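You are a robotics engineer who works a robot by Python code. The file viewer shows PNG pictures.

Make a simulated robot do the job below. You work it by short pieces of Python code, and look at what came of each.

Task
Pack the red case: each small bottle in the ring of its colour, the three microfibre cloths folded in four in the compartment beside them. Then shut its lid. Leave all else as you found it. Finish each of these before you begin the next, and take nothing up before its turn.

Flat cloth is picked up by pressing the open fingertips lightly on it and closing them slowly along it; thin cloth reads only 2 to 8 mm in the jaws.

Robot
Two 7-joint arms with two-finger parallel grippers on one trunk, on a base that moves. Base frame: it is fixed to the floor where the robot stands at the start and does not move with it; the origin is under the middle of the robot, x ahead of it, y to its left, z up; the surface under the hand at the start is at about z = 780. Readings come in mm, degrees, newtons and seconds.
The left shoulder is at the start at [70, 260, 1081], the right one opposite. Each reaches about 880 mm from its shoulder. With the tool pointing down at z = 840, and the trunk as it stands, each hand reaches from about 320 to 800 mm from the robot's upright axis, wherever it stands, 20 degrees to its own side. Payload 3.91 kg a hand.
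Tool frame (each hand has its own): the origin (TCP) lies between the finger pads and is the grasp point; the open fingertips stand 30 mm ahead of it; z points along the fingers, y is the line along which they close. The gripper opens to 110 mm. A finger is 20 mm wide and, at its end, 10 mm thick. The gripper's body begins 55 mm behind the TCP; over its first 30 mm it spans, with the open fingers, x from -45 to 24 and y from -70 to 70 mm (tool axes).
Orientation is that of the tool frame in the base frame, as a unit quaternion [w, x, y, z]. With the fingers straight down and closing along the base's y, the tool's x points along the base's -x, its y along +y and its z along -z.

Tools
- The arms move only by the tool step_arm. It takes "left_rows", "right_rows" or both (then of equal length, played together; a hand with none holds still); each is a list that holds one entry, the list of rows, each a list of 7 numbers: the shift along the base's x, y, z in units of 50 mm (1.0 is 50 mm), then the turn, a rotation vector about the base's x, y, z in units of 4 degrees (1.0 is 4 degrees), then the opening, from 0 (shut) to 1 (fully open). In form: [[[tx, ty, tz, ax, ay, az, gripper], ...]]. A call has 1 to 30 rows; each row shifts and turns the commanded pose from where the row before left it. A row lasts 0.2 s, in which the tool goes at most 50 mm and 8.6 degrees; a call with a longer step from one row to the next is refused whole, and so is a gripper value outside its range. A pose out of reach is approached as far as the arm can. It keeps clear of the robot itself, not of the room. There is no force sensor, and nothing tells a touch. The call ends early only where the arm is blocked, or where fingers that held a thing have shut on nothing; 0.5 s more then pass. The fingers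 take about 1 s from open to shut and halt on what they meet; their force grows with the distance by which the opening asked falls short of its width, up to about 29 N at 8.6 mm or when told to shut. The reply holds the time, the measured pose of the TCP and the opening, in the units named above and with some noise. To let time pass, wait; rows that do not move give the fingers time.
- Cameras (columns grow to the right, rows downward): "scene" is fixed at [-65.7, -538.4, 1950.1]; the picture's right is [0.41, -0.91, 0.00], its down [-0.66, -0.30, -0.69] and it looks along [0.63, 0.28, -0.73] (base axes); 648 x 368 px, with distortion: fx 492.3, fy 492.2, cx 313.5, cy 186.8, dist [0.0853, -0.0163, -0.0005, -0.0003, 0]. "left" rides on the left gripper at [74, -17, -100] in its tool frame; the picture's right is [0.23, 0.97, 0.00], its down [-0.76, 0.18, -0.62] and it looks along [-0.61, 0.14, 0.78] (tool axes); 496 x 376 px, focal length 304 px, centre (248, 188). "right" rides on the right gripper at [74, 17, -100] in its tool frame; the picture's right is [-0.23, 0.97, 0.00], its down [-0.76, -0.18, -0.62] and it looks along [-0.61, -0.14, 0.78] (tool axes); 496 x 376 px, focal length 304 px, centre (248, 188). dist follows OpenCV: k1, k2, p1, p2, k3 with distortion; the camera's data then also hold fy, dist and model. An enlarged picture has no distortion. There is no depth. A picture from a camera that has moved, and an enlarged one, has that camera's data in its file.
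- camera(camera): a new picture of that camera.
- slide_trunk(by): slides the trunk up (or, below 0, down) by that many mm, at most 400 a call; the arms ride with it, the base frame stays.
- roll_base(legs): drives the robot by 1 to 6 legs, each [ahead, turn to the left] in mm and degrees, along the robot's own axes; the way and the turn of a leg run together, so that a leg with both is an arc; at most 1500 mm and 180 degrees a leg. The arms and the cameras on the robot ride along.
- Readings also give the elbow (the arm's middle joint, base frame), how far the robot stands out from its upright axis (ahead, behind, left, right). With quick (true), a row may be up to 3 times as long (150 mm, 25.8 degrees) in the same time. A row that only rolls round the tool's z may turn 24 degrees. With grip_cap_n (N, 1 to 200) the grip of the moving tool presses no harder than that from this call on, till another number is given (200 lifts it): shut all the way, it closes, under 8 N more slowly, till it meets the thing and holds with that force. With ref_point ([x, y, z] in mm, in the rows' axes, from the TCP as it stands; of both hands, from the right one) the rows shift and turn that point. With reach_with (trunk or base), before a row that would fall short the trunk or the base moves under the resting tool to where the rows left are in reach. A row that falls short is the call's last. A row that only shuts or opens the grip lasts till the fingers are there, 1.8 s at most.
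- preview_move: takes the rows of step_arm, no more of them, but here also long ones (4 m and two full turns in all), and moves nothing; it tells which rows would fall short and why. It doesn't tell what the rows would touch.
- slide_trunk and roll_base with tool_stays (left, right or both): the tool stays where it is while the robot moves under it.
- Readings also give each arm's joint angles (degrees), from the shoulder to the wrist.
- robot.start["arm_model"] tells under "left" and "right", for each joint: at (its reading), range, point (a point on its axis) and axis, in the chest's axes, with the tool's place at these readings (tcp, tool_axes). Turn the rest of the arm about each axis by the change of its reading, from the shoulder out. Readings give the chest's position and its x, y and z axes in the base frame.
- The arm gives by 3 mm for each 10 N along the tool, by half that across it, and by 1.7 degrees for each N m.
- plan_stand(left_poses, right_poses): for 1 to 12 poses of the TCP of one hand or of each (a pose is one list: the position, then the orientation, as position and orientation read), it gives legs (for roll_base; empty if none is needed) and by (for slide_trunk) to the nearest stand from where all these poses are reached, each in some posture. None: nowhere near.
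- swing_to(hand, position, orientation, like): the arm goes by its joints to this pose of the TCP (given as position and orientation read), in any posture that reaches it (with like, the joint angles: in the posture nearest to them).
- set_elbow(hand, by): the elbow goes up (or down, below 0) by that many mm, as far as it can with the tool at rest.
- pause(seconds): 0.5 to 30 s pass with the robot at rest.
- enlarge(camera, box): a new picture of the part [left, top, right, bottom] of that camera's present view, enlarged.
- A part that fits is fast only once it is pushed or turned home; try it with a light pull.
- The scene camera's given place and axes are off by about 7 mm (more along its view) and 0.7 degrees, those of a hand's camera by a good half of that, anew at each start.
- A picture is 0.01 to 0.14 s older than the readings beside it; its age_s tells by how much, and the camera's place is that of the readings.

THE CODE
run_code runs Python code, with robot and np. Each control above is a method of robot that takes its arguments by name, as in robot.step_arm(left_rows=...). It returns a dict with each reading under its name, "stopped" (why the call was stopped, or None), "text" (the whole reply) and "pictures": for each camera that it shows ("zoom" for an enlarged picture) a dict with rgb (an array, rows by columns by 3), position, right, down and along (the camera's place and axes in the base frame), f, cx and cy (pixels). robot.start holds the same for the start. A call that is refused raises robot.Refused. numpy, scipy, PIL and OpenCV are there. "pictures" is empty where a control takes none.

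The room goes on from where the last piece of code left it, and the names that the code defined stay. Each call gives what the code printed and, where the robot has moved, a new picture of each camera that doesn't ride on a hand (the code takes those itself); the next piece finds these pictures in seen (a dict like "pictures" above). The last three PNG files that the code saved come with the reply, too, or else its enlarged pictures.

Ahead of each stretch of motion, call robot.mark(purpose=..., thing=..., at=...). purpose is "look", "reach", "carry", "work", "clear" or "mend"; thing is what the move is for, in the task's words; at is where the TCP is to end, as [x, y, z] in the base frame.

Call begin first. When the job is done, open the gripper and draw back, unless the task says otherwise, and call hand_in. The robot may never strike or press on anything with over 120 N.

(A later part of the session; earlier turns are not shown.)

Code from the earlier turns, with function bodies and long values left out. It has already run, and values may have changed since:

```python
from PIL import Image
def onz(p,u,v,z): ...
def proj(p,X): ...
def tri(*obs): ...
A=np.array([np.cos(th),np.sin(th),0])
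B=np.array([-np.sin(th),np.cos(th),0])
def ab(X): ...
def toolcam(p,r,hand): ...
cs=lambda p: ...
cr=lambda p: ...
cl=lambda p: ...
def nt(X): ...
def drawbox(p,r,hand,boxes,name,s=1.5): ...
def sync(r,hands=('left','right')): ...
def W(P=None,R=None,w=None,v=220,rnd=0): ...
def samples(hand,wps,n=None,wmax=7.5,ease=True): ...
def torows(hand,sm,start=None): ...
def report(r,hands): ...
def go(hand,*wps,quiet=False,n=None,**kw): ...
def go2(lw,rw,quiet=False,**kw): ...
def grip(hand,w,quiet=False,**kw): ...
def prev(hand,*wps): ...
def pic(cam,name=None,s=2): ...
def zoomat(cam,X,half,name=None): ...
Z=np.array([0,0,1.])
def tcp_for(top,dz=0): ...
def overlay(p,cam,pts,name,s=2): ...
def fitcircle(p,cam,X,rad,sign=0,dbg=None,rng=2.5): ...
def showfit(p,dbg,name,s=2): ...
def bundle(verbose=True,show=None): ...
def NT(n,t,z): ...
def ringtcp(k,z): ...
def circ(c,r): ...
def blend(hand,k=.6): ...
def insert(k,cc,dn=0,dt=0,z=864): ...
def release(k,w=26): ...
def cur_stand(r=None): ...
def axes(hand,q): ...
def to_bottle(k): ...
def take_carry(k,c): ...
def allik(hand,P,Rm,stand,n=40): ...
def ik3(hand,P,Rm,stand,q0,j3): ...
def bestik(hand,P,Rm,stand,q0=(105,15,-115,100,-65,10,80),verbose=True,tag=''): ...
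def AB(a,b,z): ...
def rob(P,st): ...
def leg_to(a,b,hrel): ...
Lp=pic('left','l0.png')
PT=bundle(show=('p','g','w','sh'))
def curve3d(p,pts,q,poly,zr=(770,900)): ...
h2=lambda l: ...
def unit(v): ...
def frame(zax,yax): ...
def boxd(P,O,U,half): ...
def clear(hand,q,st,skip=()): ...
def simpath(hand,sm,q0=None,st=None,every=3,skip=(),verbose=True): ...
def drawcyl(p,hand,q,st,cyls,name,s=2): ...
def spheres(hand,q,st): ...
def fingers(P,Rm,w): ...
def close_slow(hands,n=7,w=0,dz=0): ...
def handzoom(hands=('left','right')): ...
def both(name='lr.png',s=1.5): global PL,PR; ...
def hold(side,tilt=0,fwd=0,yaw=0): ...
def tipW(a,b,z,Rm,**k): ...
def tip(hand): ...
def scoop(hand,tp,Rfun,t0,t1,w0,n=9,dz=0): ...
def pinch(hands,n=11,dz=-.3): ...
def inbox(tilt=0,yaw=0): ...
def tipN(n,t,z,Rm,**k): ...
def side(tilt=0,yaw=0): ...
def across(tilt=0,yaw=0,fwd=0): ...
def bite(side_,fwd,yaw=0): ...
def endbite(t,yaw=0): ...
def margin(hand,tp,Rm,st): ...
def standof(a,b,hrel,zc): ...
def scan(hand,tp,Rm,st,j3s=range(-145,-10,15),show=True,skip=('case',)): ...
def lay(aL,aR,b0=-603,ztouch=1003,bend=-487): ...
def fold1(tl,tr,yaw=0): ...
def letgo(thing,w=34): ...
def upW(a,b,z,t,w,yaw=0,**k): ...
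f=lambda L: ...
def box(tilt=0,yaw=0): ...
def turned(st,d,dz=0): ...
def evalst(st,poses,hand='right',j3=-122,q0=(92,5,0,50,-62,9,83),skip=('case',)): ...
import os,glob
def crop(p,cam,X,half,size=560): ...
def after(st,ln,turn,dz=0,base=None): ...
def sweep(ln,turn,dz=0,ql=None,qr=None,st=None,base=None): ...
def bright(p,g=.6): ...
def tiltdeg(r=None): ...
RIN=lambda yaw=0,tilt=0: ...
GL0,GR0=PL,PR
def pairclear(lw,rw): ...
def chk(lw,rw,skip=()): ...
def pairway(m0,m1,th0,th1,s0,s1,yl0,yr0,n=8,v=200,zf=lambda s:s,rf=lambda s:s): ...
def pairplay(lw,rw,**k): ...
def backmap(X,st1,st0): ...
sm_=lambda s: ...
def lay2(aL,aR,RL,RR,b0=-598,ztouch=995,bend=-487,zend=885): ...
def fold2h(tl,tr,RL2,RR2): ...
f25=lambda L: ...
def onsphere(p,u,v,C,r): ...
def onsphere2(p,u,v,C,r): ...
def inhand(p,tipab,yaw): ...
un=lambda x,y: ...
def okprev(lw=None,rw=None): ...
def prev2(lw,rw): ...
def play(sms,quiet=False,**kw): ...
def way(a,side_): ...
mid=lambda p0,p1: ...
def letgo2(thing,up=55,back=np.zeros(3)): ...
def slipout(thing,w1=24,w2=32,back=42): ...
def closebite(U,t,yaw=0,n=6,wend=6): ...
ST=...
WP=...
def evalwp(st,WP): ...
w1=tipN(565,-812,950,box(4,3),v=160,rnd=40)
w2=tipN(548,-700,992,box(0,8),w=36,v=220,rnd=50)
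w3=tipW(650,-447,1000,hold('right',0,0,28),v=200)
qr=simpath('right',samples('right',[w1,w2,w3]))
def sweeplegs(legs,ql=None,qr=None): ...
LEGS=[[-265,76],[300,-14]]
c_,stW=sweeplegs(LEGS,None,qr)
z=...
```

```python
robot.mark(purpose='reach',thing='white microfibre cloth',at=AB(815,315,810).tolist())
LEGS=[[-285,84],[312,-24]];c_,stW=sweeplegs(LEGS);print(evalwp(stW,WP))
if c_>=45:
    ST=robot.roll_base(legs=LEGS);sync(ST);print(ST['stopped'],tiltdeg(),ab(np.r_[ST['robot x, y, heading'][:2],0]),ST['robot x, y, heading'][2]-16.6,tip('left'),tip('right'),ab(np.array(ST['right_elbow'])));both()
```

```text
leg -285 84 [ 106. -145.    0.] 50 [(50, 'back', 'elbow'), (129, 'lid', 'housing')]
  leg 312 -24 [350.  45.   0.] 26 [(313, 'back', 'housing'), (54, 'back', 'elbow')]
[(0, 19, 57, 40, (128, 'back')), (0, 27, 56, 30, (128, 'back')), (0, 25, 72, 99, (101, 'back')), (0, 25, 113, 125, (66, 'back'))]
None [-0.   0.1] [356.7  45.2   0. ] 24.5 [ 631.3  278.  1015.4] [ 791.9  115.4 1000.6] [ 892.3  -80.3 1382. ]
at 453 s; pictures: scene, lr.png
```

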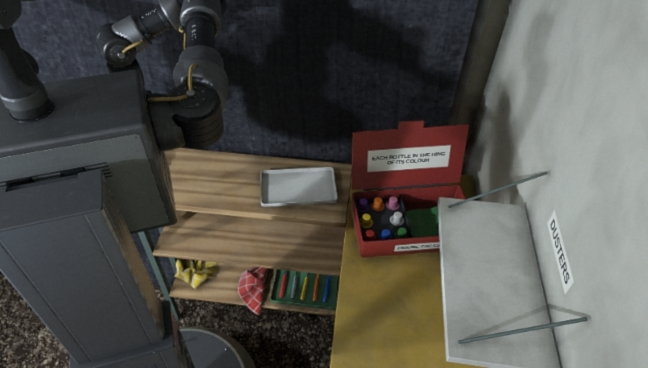

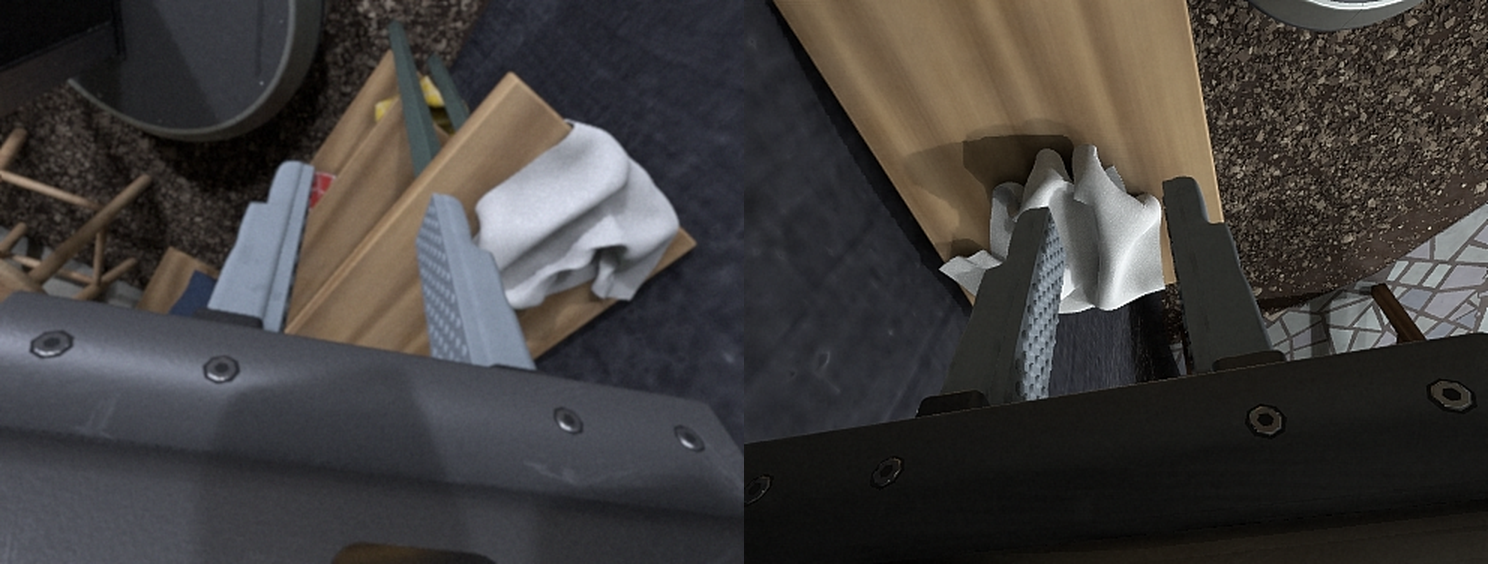

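```python
ZWL=robot.enlarge(camera='left',box=[290,60,480,204])['pictures']['zoom'];ZWR=robot.enlarge(camera='right',box=[120,80,310,224])['pictures']['zoom']
Image.fromarray(ZWL['rgb']).resize((1240,940),Image.LANCZOS).save('a.png');Image.fromarray(ZWR['rgb']).resize((1240,940),Image.LANCZOS).save('b.png')
print(proj(cl(ZWL),PT['wc'])*2.5,proj(cr(ZWR),PT['wc'])*2.5,proj(cl(ZWL),PT['wc4'])*2.5,proj(cr(ZWR),PT['wc4'])*2.5)
```

```text
[[612.6 163. ]] [[1052.   732.2]] [[146.9 683.9]] [[827.1 198.6]]
at 453 s; pictures: a.png, b.png
```

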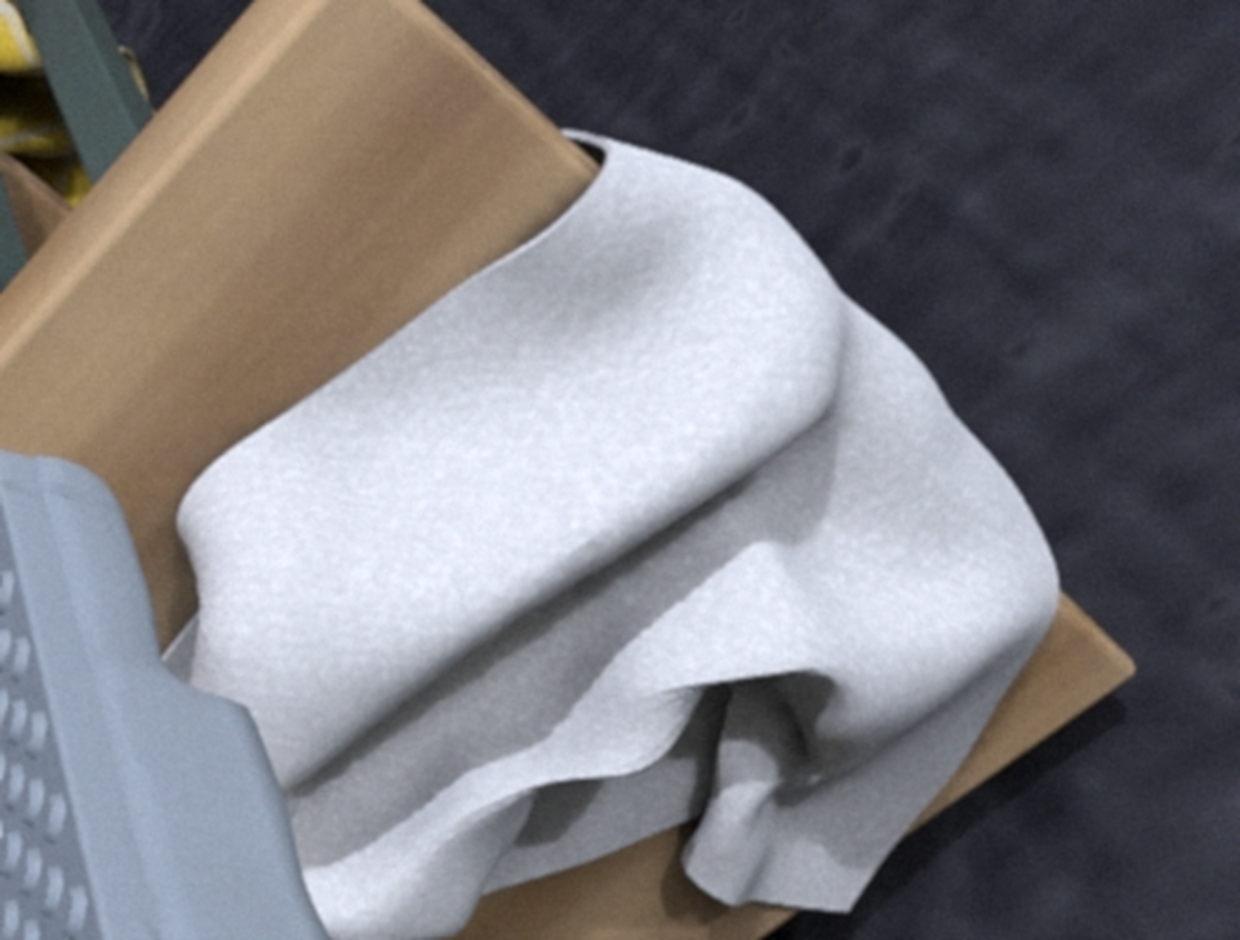

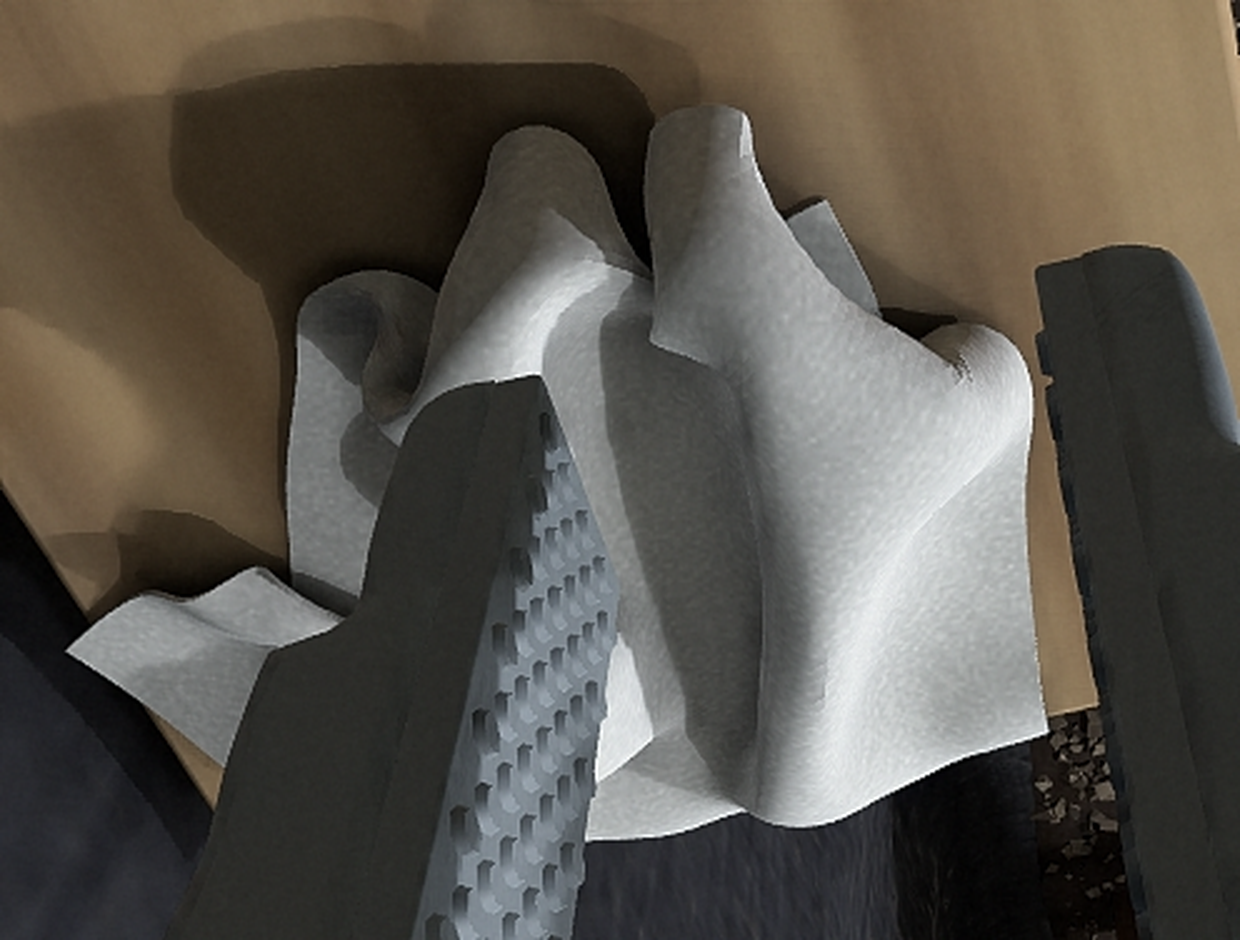

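```python
lw=[tipW(770,345,905,hold('left',12,0,98),w=36,v=200,rnd=40),tipW(818,335,835,hold('left',18,0,84),v=130)]
simpath('left',samples('left',lw),skip=('shelf',));print(pairclear(lw,[W()]))
if okprev(lw):
    robot.mark(purpose='reach',thing='white microfibre cloth',at=AB(818,305,811).tolist())
    go('left',*lw);both();Image.fromarray(PL['rgb']).resize((1240,940),Image.LANCZOS).save('a.png');WL2=PL
```

```text
left rows 10 end q [  81.    9. -123.   68.  -45.   19.   34.] elb [ 637.  493. 1249.] err 0.0 [(120, 'back', 'housing', 9), (733, 'lid', 'housing', 0), (763, 'table', 'housing', 0), (772, 'case', 'housing', 1)]
(105, 'housing', 'housing', 0)
every row is in reach
t456.1 left P [686.4 562.2 862.9] err [-0.2 -1.3  0.3] 0.3deg w 37.2 q [80, 10, -119, 68, -48, 17, 32] elb [ 632.  495. 1244.]
at 456 s; pictures: scene, lr.png, a.png
```

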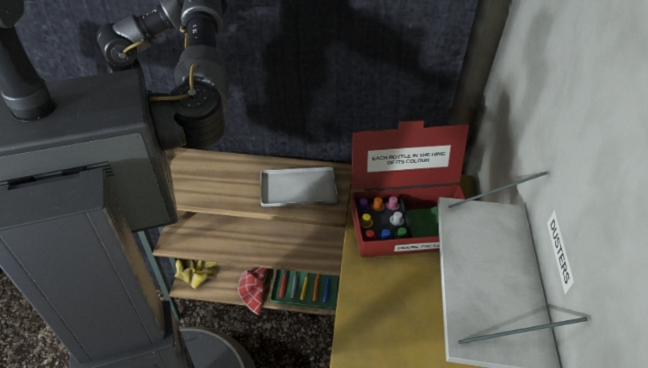

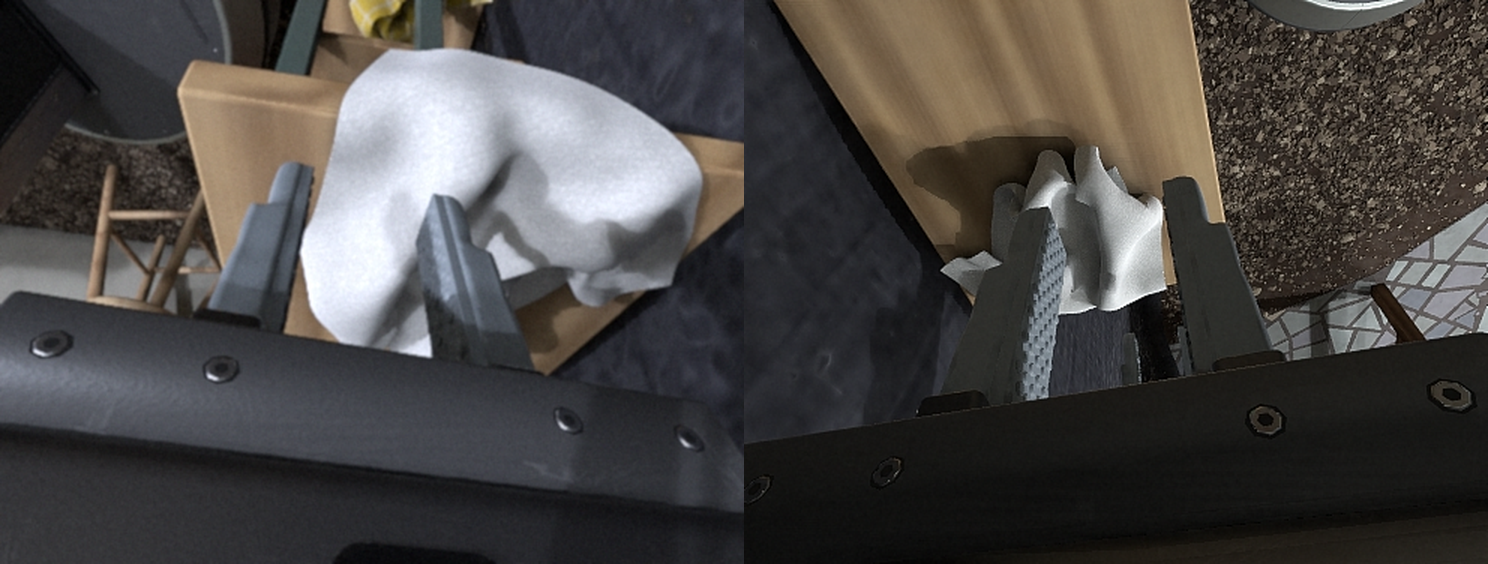

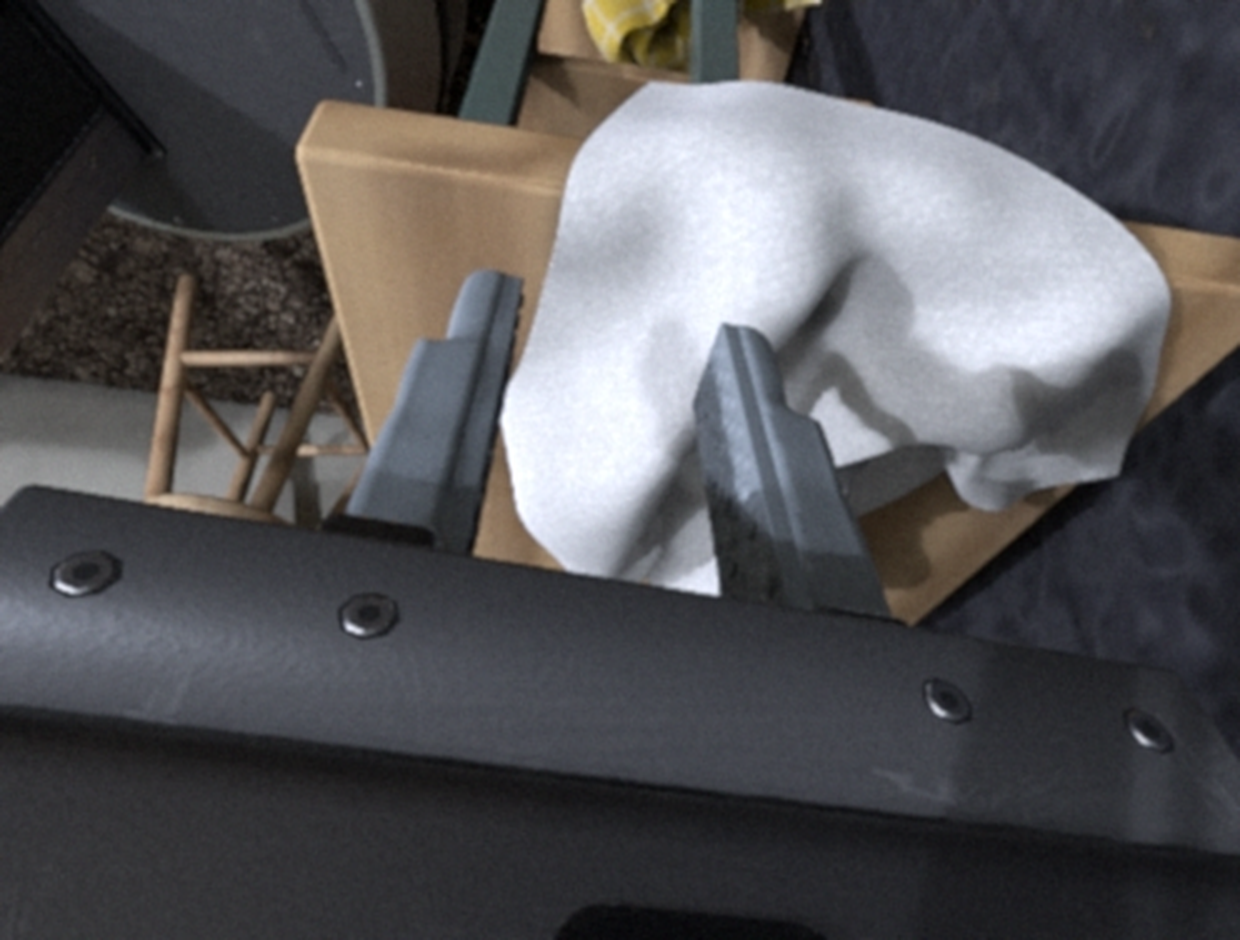

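```python
X,e=tri((cl(WL2),648/2.5,83/2.5),(cl(ZWL),563/2.5,132/2.5));print('W1',ab(X),e);PT['W1']=X
print('front edge');curve3d(cl(WL2),f25([(610,118),(575,160),(562,215),(548,275),(525,350)]),cl(ZWL),f25([(563,132),(590,142),(606,153),(597,180),(560,220),(470,278),(350,365),(240,440)]),(700,830))
print('side edge');curve3d(cl(WL2),f25([(700,84),(750,81),(810,90),(880,108),(960,130)]),cl(ZWL),f25([(563,132),(600,135),(660,152),(740,180),(800,235),(845,295),(910,345),(960,420)]),(700,830))
print('shelf end',ab(onz(cl(WL2),300/2.5,155/2.5,780)),ab(onz(cl(WL2),555/2.5,190/2.5,780)))
```

```text
W1 [821.5 325.3 726.1] [0.3, 0.3]
front edge
   [811.7 326.3 747.5] 0.2
   [804.5 328.5 771.5] 0.1
   [802.9 320.6 783. ] 0.2
   [800.  297.9 780. ] 0.2
   [794.1 265.5 779. ] 0.0
side edge
   [834.5 335.1 740. ] 0.1
   [846.6 340.  744. ] 0.1
   [862.1 341.1 746. ] 0.3
   [881.3 339.6 746.5] 0.2
   [901.7 340.1 752. ] 0.0
shelf end [739.1 324.8 780. ] [800.6 325.3 780. ]
at 456 s; pictures: none, as the robot has not moved
```

```python
blend('left',1.)
Rm=hold('left',0,0,82)
lw=[tipW(817,309,800,Rm,w=8,v=70,rnd=6),tipW(817,309,781.2,Rm,v=35)]
lw2=[tipW(805,228,781.2,Rm,v=60)];print(pairclear(lw+lw2,[W()]))
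robot.mark(purpose='work',thing='white microfibre cloth',at=lw2[-1]['P'].tolist())
rw=[tipW(800,40,960,hold('right',0,0,90),v=70)];print(pairclear(lw+lw2,rw))
simpath('left',samples('left',lw+lw2),skip=('shelf',));simpath('right',samples('right',rw))
```

```text
(20, 'J5', 'housing', 13)
(94, 'J5', 'housing', 13)
left rows 14 end q [  74.  -11. -124.   64.  -56.   -1.   46.] elb [ 671.  368. 1208.] err 0.0 [(121, 'back', 'housing', 0), (649, 'lid', 'J5', 13), (652, 'table', 'housing', 13)]
right rows 8 end q [  97.   26. -117.  126.  -67.   -9.  122.] elb [ 907. -144. 1351.] err 0.0 [(38, 'back', 'elbow', 7), (261, 'shelf', 'housing', 7), (379, 'lid', 'elbow', 7)]
at 456 s; pictures: none, as the robot has not moved
```

```python
rw=[tipW(775,65,930,hold('right',0,0,90),v=80)];simpath('right',samples('right',rw));print(pairclear(lw+lw2,rw))
if okprev(lw,rw):
    go2(lw,rw);go('left',*lw2);both()
```

```text
right rows 7 end q [  92.   19. -118.  124.  -66.  -13.  125.] elb [ 904. -103. 1324.] err 0.0 [(42, 'back', 'elbow', 5), (231, 'shelf', 'housing', 6), (393, 'lid', 'elbow', 6)]
(74, 'J6', 'housing', 13)
every row is in reach
t458.3 left P [695.  529.9 811.2] err [0.3 0.4 1. ] 0.3deg w 8.1 q [77, -4, -127, 63, -52, 3, 40] elb [ 661.  414. 1220.]
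t458.3 right P [725.2 283.  958.8] err [ 1.1 -0.7 -0.2] 0.2deg w 34.4 q [92, 20, -117, 124, -66, -13, 126] elb [ 902. -106. 1322.]
t460.3 left P [706.8 449.1 811.2] err [0.5 0.6 1. ] 0.3deg w 8.1 q [74, -10, -122, 63, -58, -2, 45] elb [ 667.  368. 1205.]
at 460 s; pictures: scene, lr.png
```

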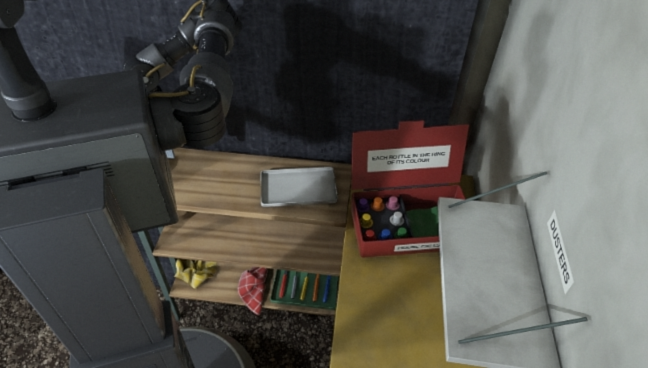

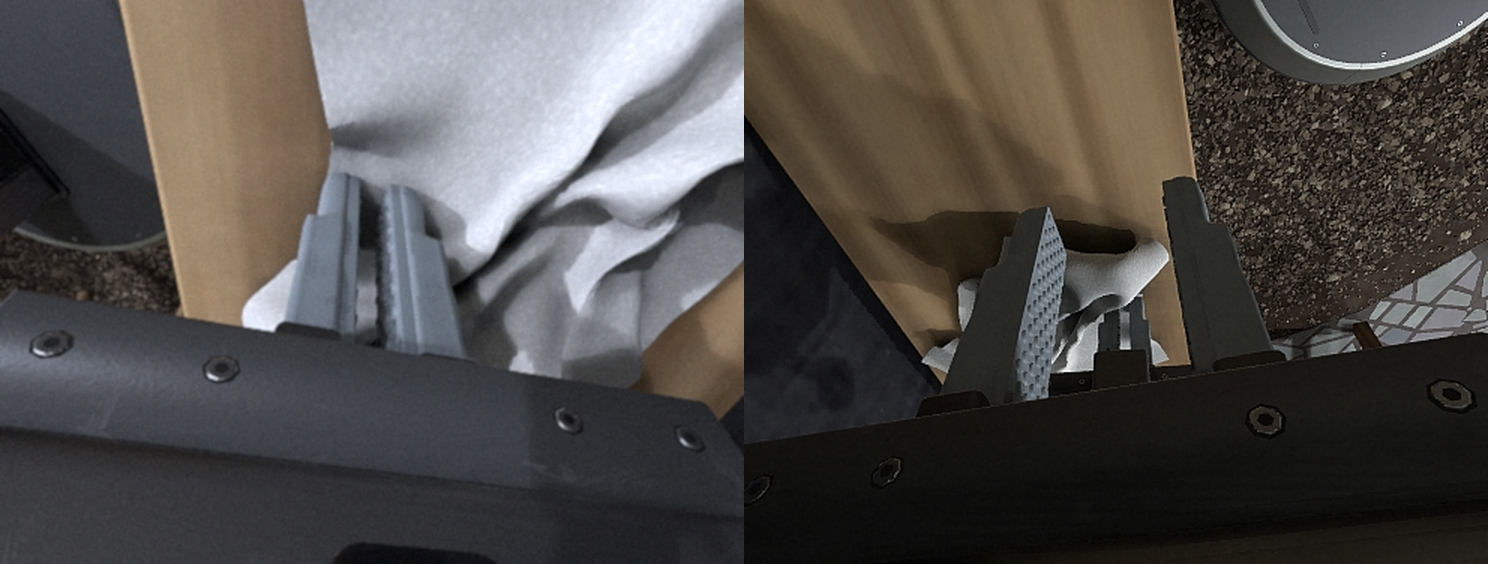

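```python
c=ab(onz(cr(PR),(1168-744)/1.5,360/1.5,782));print(c,[ab(onz(cl(PL),x/1.5,y/1.5,782)).round(1) for x,y in [(303,2),(320,75),(331,140)]])
lw=[tipW(804,232,806,Rm,w=12,v=70,rnd=10),tipW(c[0]+17,c[1]-14,812,hold('left',0,0,96),w=36,v=90)]
if 760<c[0]<820 and 280<c[1]<345:
    robot.mark(purpose='reach',thing='white microfibre cloth',at=AB(c[0]+17,c[1]-14,810).tolist())
    go('left',*lw);both();handzoom(('left',))
```

```text
[783.4 299.8 782. ] [array([784.7, 283.5, 782. ]), array([789.4, 266.6, 782. ]), array([793.2, 248.6, 782. ])]
t462.2 left P [685.8 501.9 841.4] err [ 0.4 -0.7  0.4] 0.4deg w 35.9 q [77, -1, -116, 72, -62, -5, 56] elb [ 657.  429. 1223.]
at 462 s; pictures: scene, lr.png, hz.png
```

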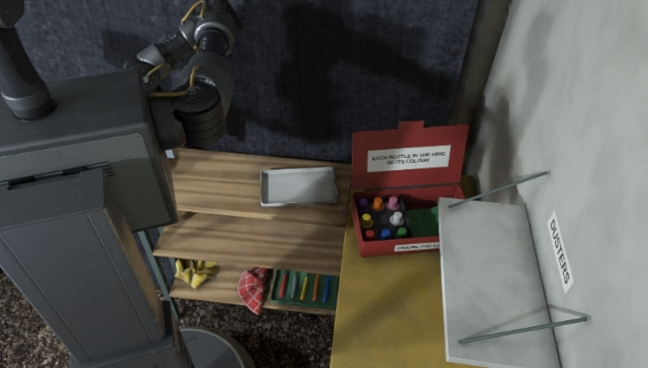

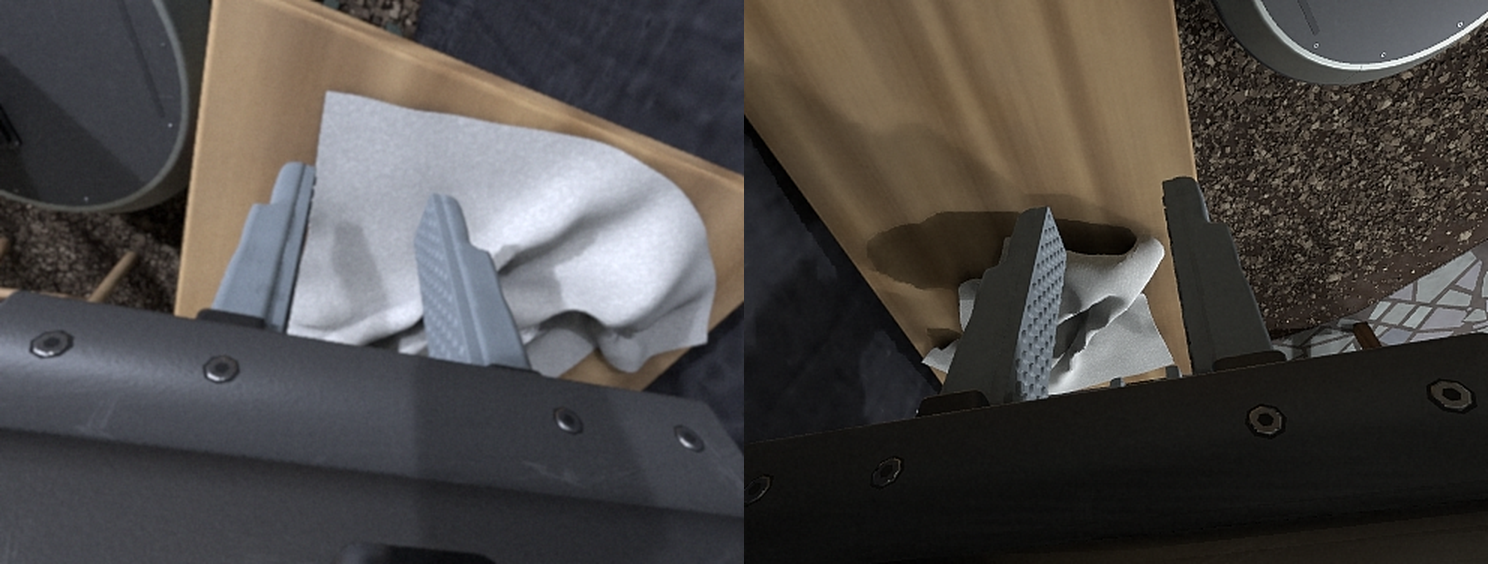

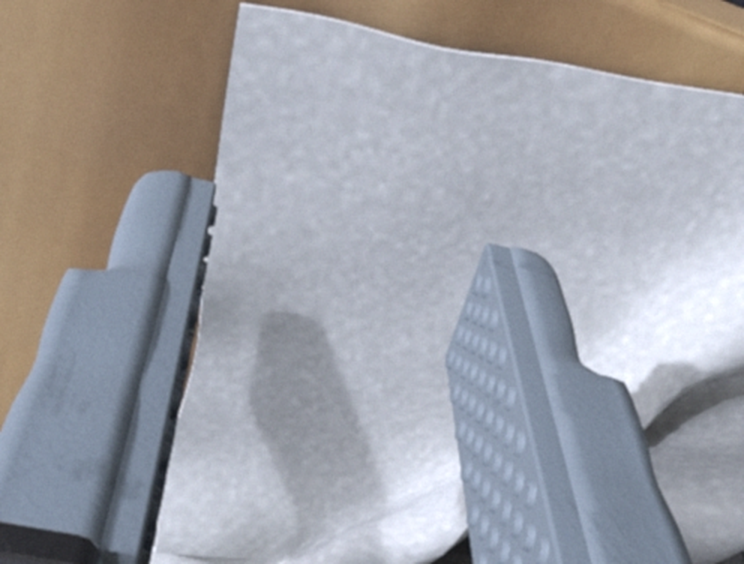

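```python
blend('left',.8)
c0=onz(cl(PL),327/1.5,91/1.5,782.3);c1=onz(cl(PL),317/1.5,160/1.5,782.3);print(ab(c0),ab(c1))
e_=unit((c1-c0)*[1,1,0]);yaw=np.degrees(np.arctan2(-e_@B,-e_@A));n_=-np.cross(e_,Z);C=ab(c0+11*e_+13.5*n_);print(yaw,C)
if np.linalg.norm(C[:2]-tip('left')[:2])<25:
    go('left',tipW(C[0],C[1],790,hold('left',0,0,yaw),v=70),tipW(C[0],C[1],781.2,hold('left',0,0,yaw),v=25));handzoom(('left',));os.rename('hz.png','a.png')
    pinch(['left'],n=5,dz=0);handzoom(('left',));both()
```

```text
[778.5 306.  782.3] [781.8 280.7 782.3]
97.49894394734791 [793.3 296.8 782.3]
t463.6 left P [674.9 511.8 811.1] err [-0.6  0.7  0.9] 0.3deg w 35.9 q [74, 0, -118, 69, -59, -6, 54] elb [ 648.  434. 1202.]
t466.0 left P [675.7 512.1 811.2] err [0.2 1.  1. ] 0.2deg w 2.5 q [74, 0, -118, 69, -59, -6, 54] elb [ 648.  434. 1202.]
at 466 s; pictures: scene, a.png, hz.png, lr.png
```

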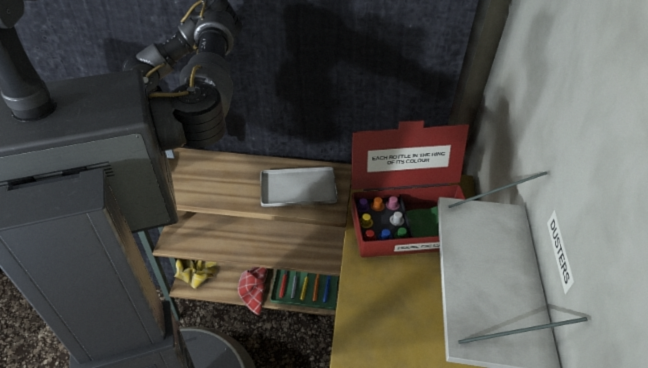

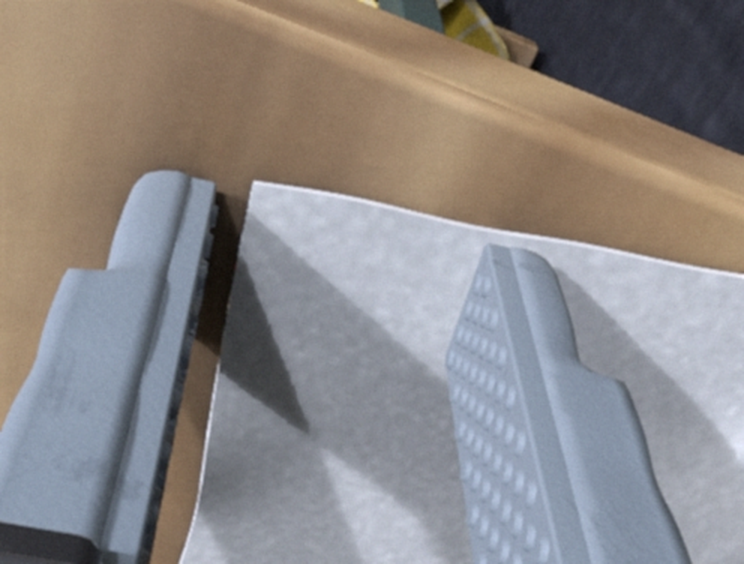

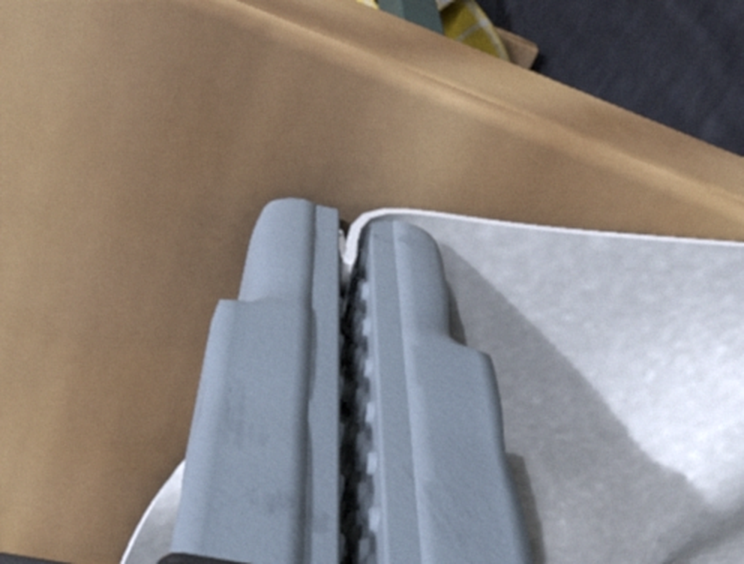

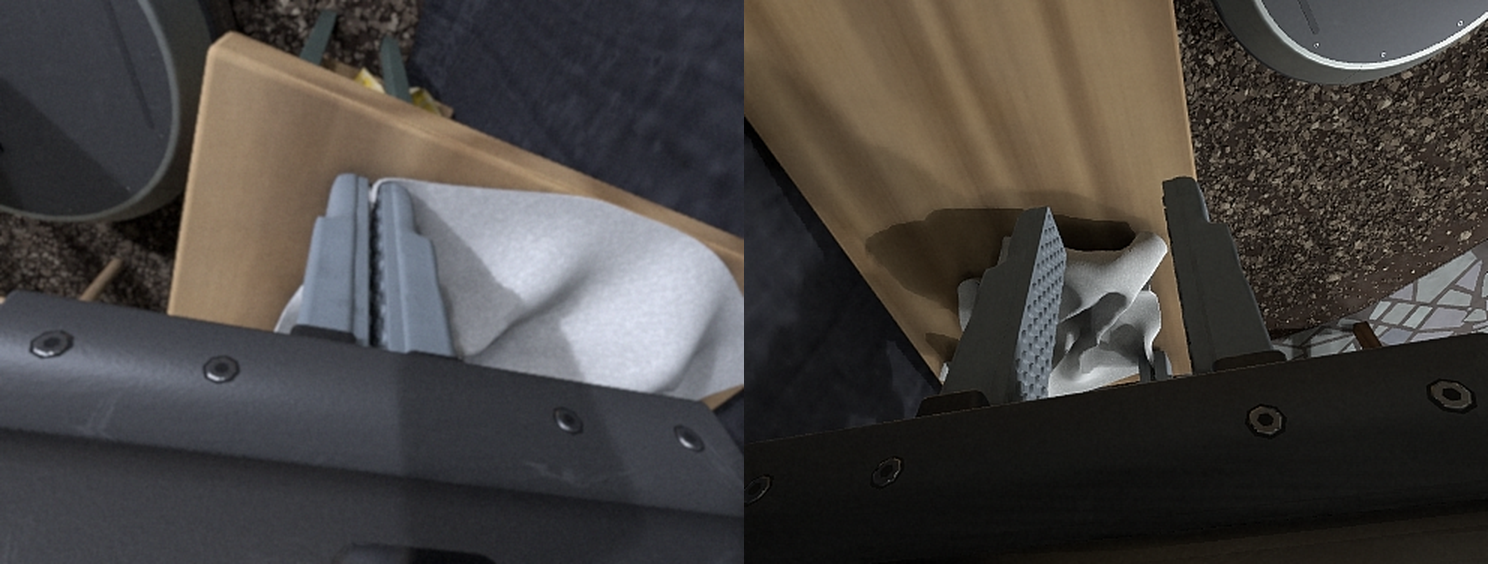

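```python
lw=[tipW(796,310,805,hold('left',0,0,95),v=70,rnd=10),tipW(808,365,840,hold('left',0,0,92),v=90,rnd=25),tipW(815,415,825,hold('left',0,0,90),v=80)]
simpath('left',samples('left',lw),skip=('shelf',))
if okprev(lw):
    robot.mark(purpose='work',thing='white microfibre cloth',at=lw[-1]['P'].tolist())
    go('left',*lw);both();z=zoomat('right',AB(830,220,785),90);Image.fromarray(z['rgb']).resize((1240,940),Image.LANCZOS).save('a.png');ZWR2=z
```

```text
left rows 10 end q [  81.   10. -120.   67.  -57.    3.   36.] elb [ 633.  497. 1246.] err 0.0 [(128, 'back', 'housing', 9), (723, 'lid', 'J6', 0), (725, 'table', 'housing', 0)]
every row is in reach
t469.0 left P [662.8 630.6 853.3] err [ 0.3  0.1 -0.7] 0.3deg w 2.5 q [81, 10, -121, 67, -57, 4, 37] elb [ 633.  495. 1246.]
at 469 s; pictures: scene, lr.png, a.png
```

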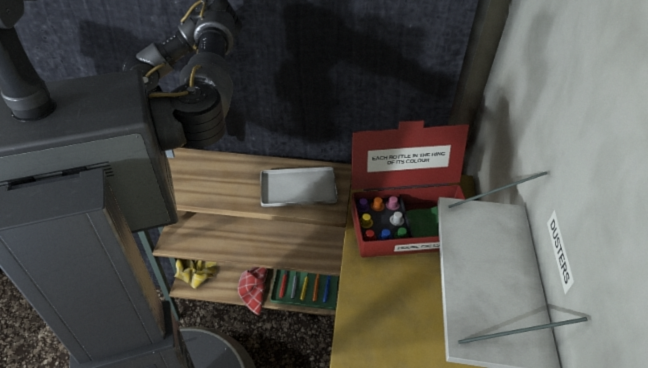

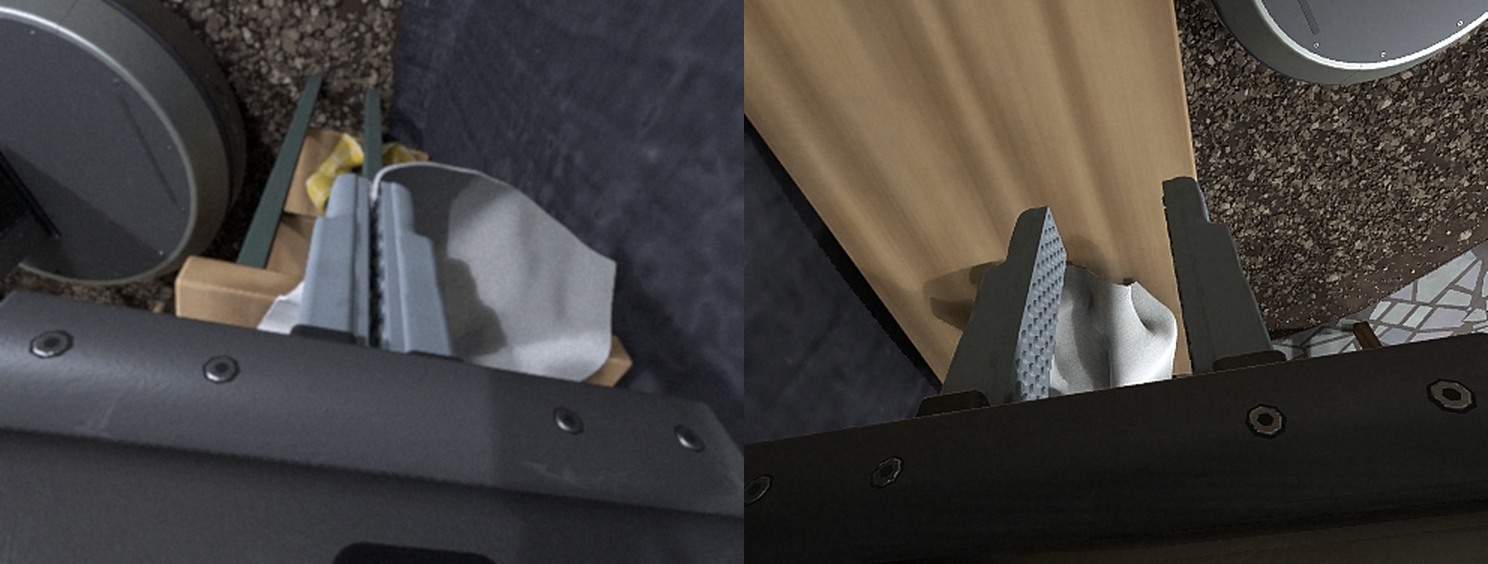

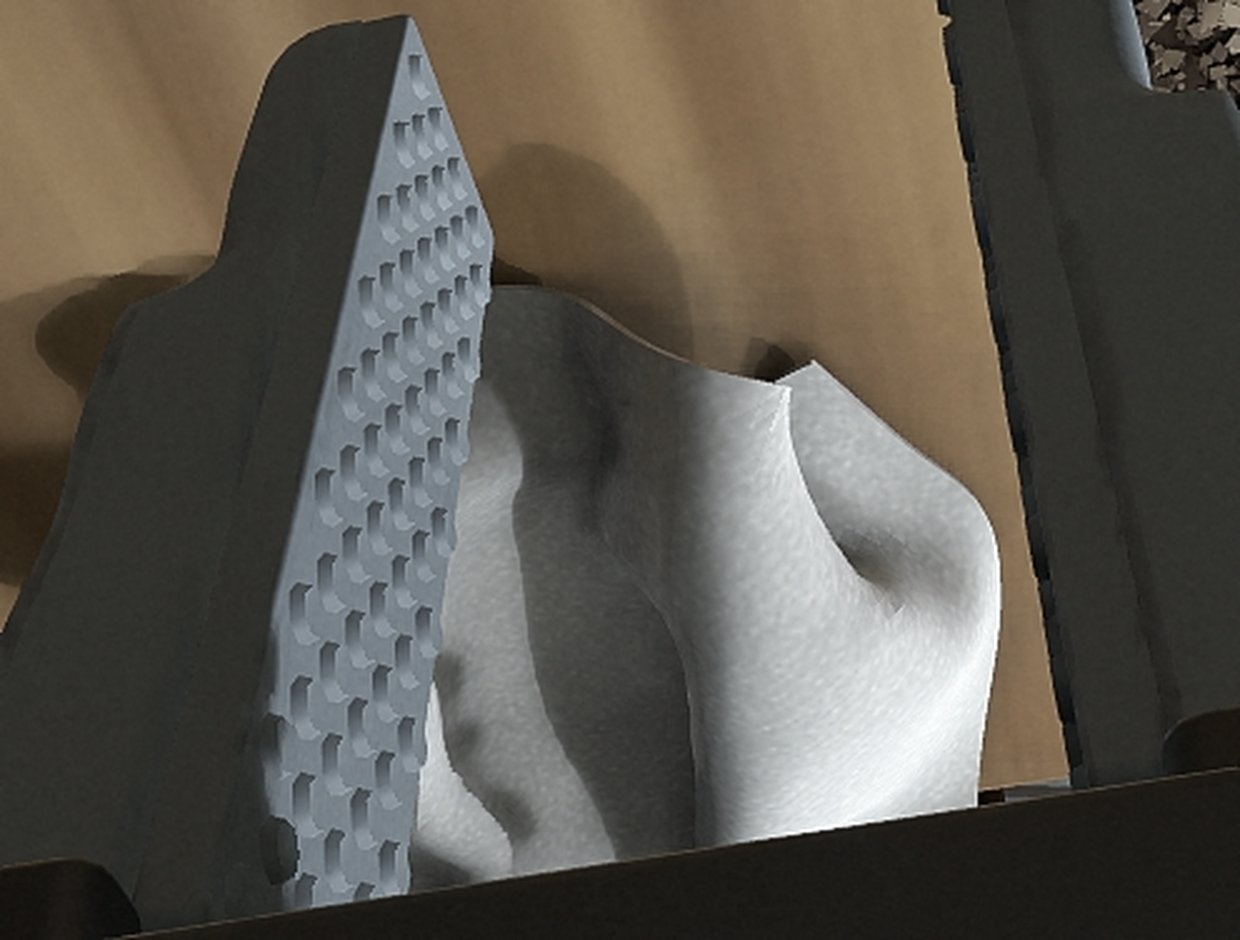

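```python
E=[onz(cr(ZWR2),x/2.5,y/2.5,782.5) for x,y in [(813,362),(900,438),(975,500),(778,380)]];print([ab(e).round(1) for e in E],[ab(onz(cr(ZWR2),788/2.5,388/2.5,z_)).round(1) for z_ in (785,795,805)],np.linalg.norm(E[0]-AB(*tip('left'))))
e_=unit(E[1]-E[0]);yaw=np.degrees(np.arctan2(e_@B,e_@A));n_=np.cross(e_,Z);C=ab(E[0]+11*e_+5*n_);print(yaw,C)
rw=[tipW(C[0]-4,C[1]-15,850,hold('right',0,0,yaw-8),w=24,v=130,rnd=20),tipW(C[0],C[1],818,hold('right',0,0,yaw),w=20,v=90)]
simpath('right',samples('right',rw),skip=('shelf',));print(pairclear([W()],rw))
if okprev(None,rw):
    robot.mark(purpose='reach',thing='white microfibre cloth',at=AB(C[0],C[1],811).tolist())
    go('right',*rw);both();z=robot.enlarge(camera='right',box=[130,30,370,212])['pictures']['zoom'];Image.fromarray(z['rgb']).resize((1240,940),Image.LANCZOS).save('a.png');ZWR3=z
```

```text
[array([793.1, 206.5, 782.5]), array([782. , 226.2, 782.5]), array([771.8, 243.4, 782.5]), array([799.6, 208.9, 782.5])] [array([798. , 208.9, 785. ]), array([796.5, 200.9, 795. ]), array([795. , 192.9, 805. ])] 213.95074271139092
119.25742035644272 [792.1 218.5 782.5]
right rows 10 end q [  81.   -3. -124.   81.  -56.   -4.   81.] elb [ 844.   33. 1247.] err 0.0 [(44, 'back', 'elbow', 0), (394, 'lid', 'upper', 0), (491, 'tab', 'elbow', 0), (543, 'case', 'upper', 7)]
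(86, 'housing', 'housing', 9)
every row is in reach
t472.1 right P [697.5 434.6 847. ] err [ 0.8 -1.1  0. ] 0.2deg w 21.4 q [80, -3, -123, 81, -57, -5, 81] elb [ 844.   29. 1244.]
at 472 s; pictures: scene, lr.png, a.png
```

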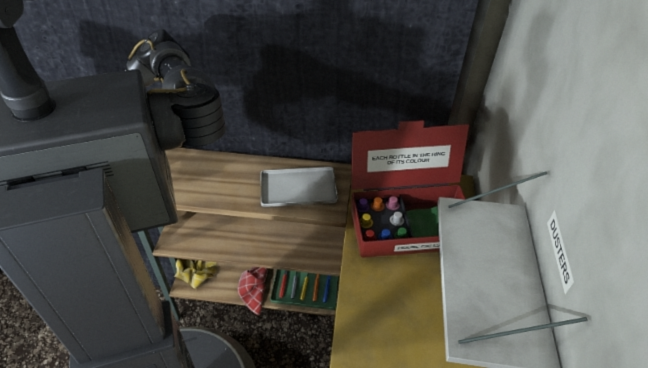

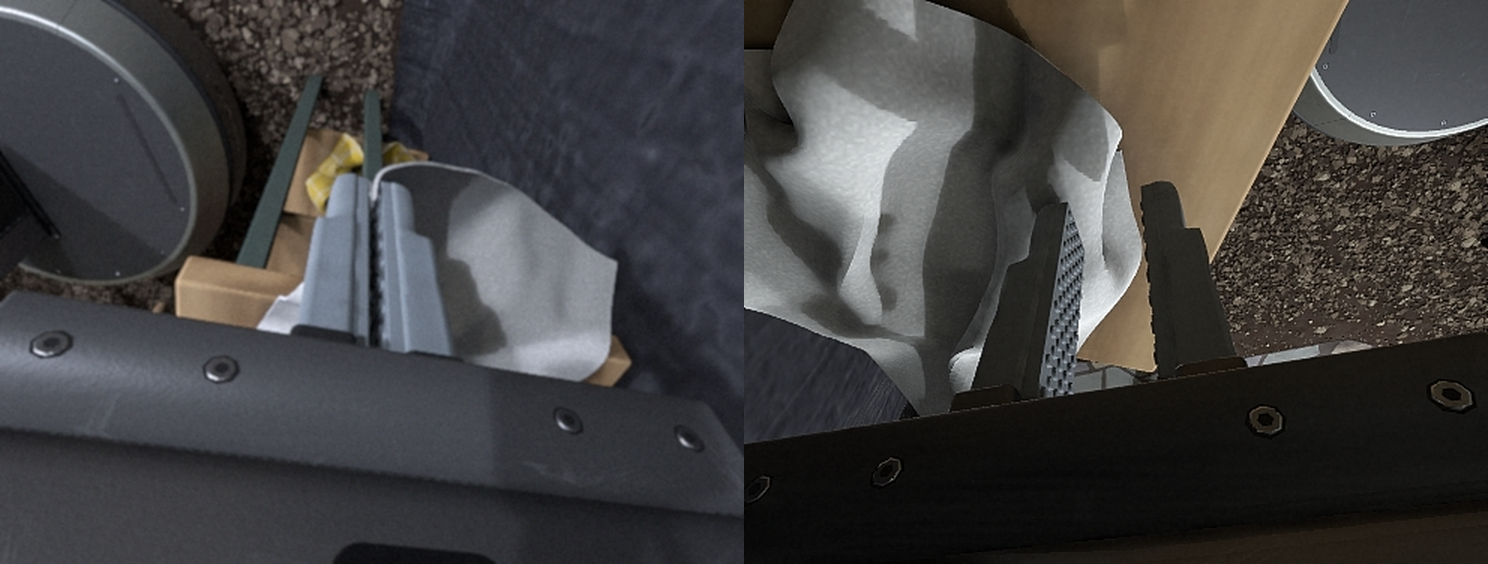

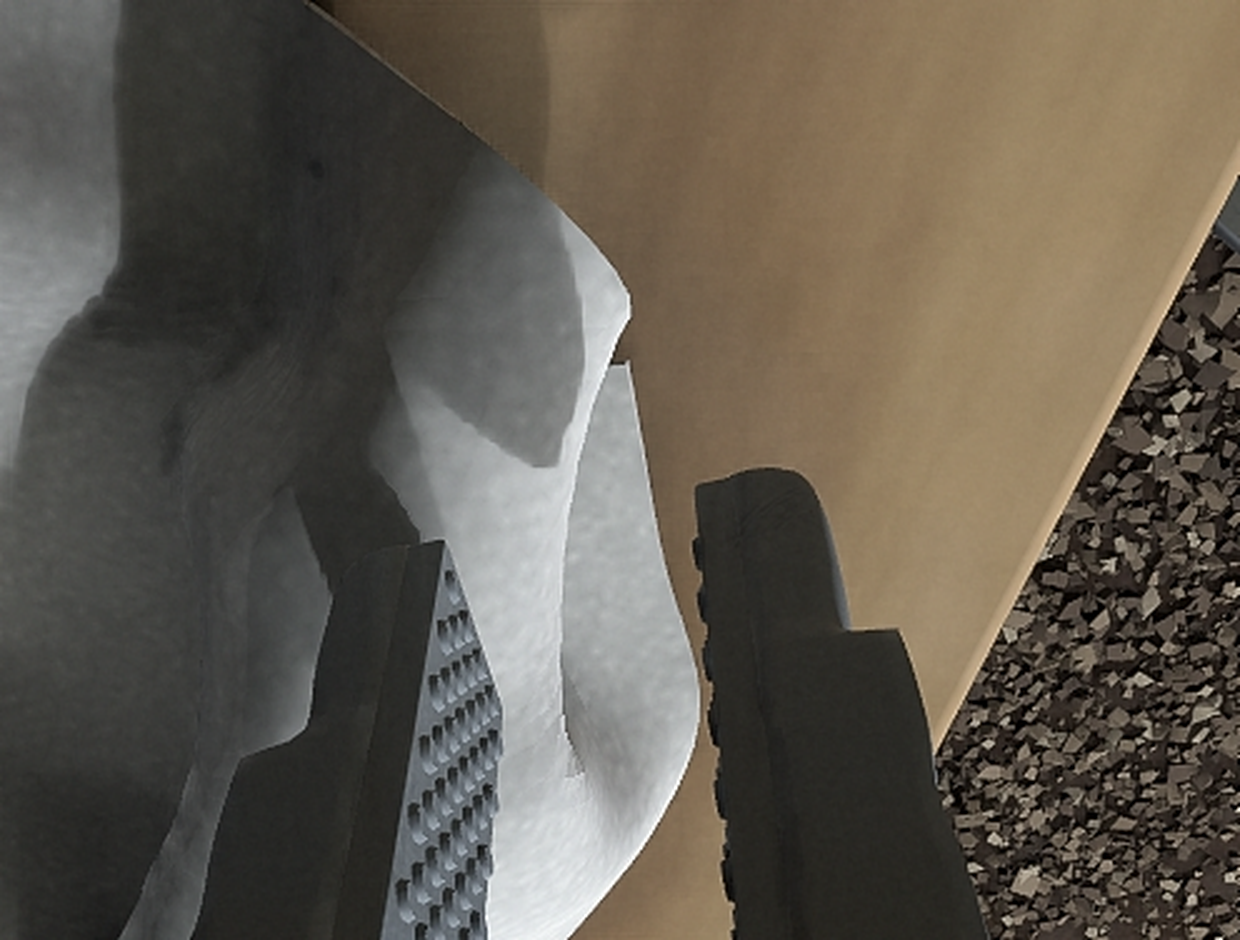

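```python
Xc,e=tri((cr(ZWR2),813/2.5,362/2.5),(cr(ZWR3),628/2.5,362/2.5));print('corner',ab(Xc),e)
Xr,e=tri((cr(ZWR2),789/2.5,390/2.5),(cr(ZWR3),631/2.5,308/2.5));print('ridge tip',ab(Xr),e)
Xk,e=tri((cr(ZWR2),897/2.5,606/2.5),(cr(ZWR3),578/2.5,775/2.5));print('pleat root',ab(Xk),e)
R_=curve3d(cr(ZWR3),f25([(600,390),(575,480),(563,580),(563,690)]),cr(ZWR2),f25([(789,390),(793,440),(810,490),(840,545),(875,585),(897,606)]),(775,830))
F_=curve3d(cr(ZWR3),f25([(645,460),(665,560),(692,650),(697,720),(670,800)]),cr(ZWR2),f25([(813,362),(900,438),(975,500),(998,550),(997,620),(983,720),(978,800)]),(775,830))
```

```text
corner [792.6 207.5 781.9] [0.7, 0.7]
ridge tip [795.6 194.9 802.6] [0.3, 0.3]
pleat root [787.1 246.3 803.3] [0.9, 0.9]
   [796.5 202.8 803.5] 0.0
   [796.4 212.1 804. ] 0.0
   [794.7 222.6 805. ] 0.2
   [791.1 236.1 804. ] 0.2
   [786.9 218.5 781.5] 0.0
   [780.8 230.5 780.5] 0.2
   [774.1 241.2 781. ] 0.0
   [770.8 249.6 783. ] 0.1
   [770.7 261.2 785. ] 0.1
at 472 s; pictures: none, as the robot has not moved
```

```python
blend('right',.8)
e_=unit((F_[1]-Xc)*[1,1,0]);yaw=np.degrees(np.arctan2(e_@B,e_@A));n_=np.cross(e_,Z);Pe=Xc+11*e_;Rm=hold('right',0,0,yaw);print(yaw)
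at_=lambda off,z_:ab(np.r_[(Pe+off*n_)[:2],z_])
go('right',tipW(*at_(-10,812),Rm,w=13,v=50,rnd=5),tipW(*at_(-10,785),Rm,w=13,v=60),quiet=True)
go('right',tipW(*at_(8.5,784.5),Rm,w=26,v=30),tipW(*at_(8.5,781.2),Rm,v=15))
both();z=robot.enlarge(camera='right',box=[130,30,370,212])['pictures']['zoom'];Image.fromarray(z['rgb']).resize((1240,940),Image.LANCZOS).save('a.png')
```

```text
117.14852120722115
t475.0 right P [698.7 438.9 812.8] err [-0.1 -0.2  2.6] 0.2deg w 25.1 q [76, -4, -124, 74, -55, -5, 78] elb [ 832.   34. 1216.]
at 475 s; pictures: scene, lr.png, a.png
```

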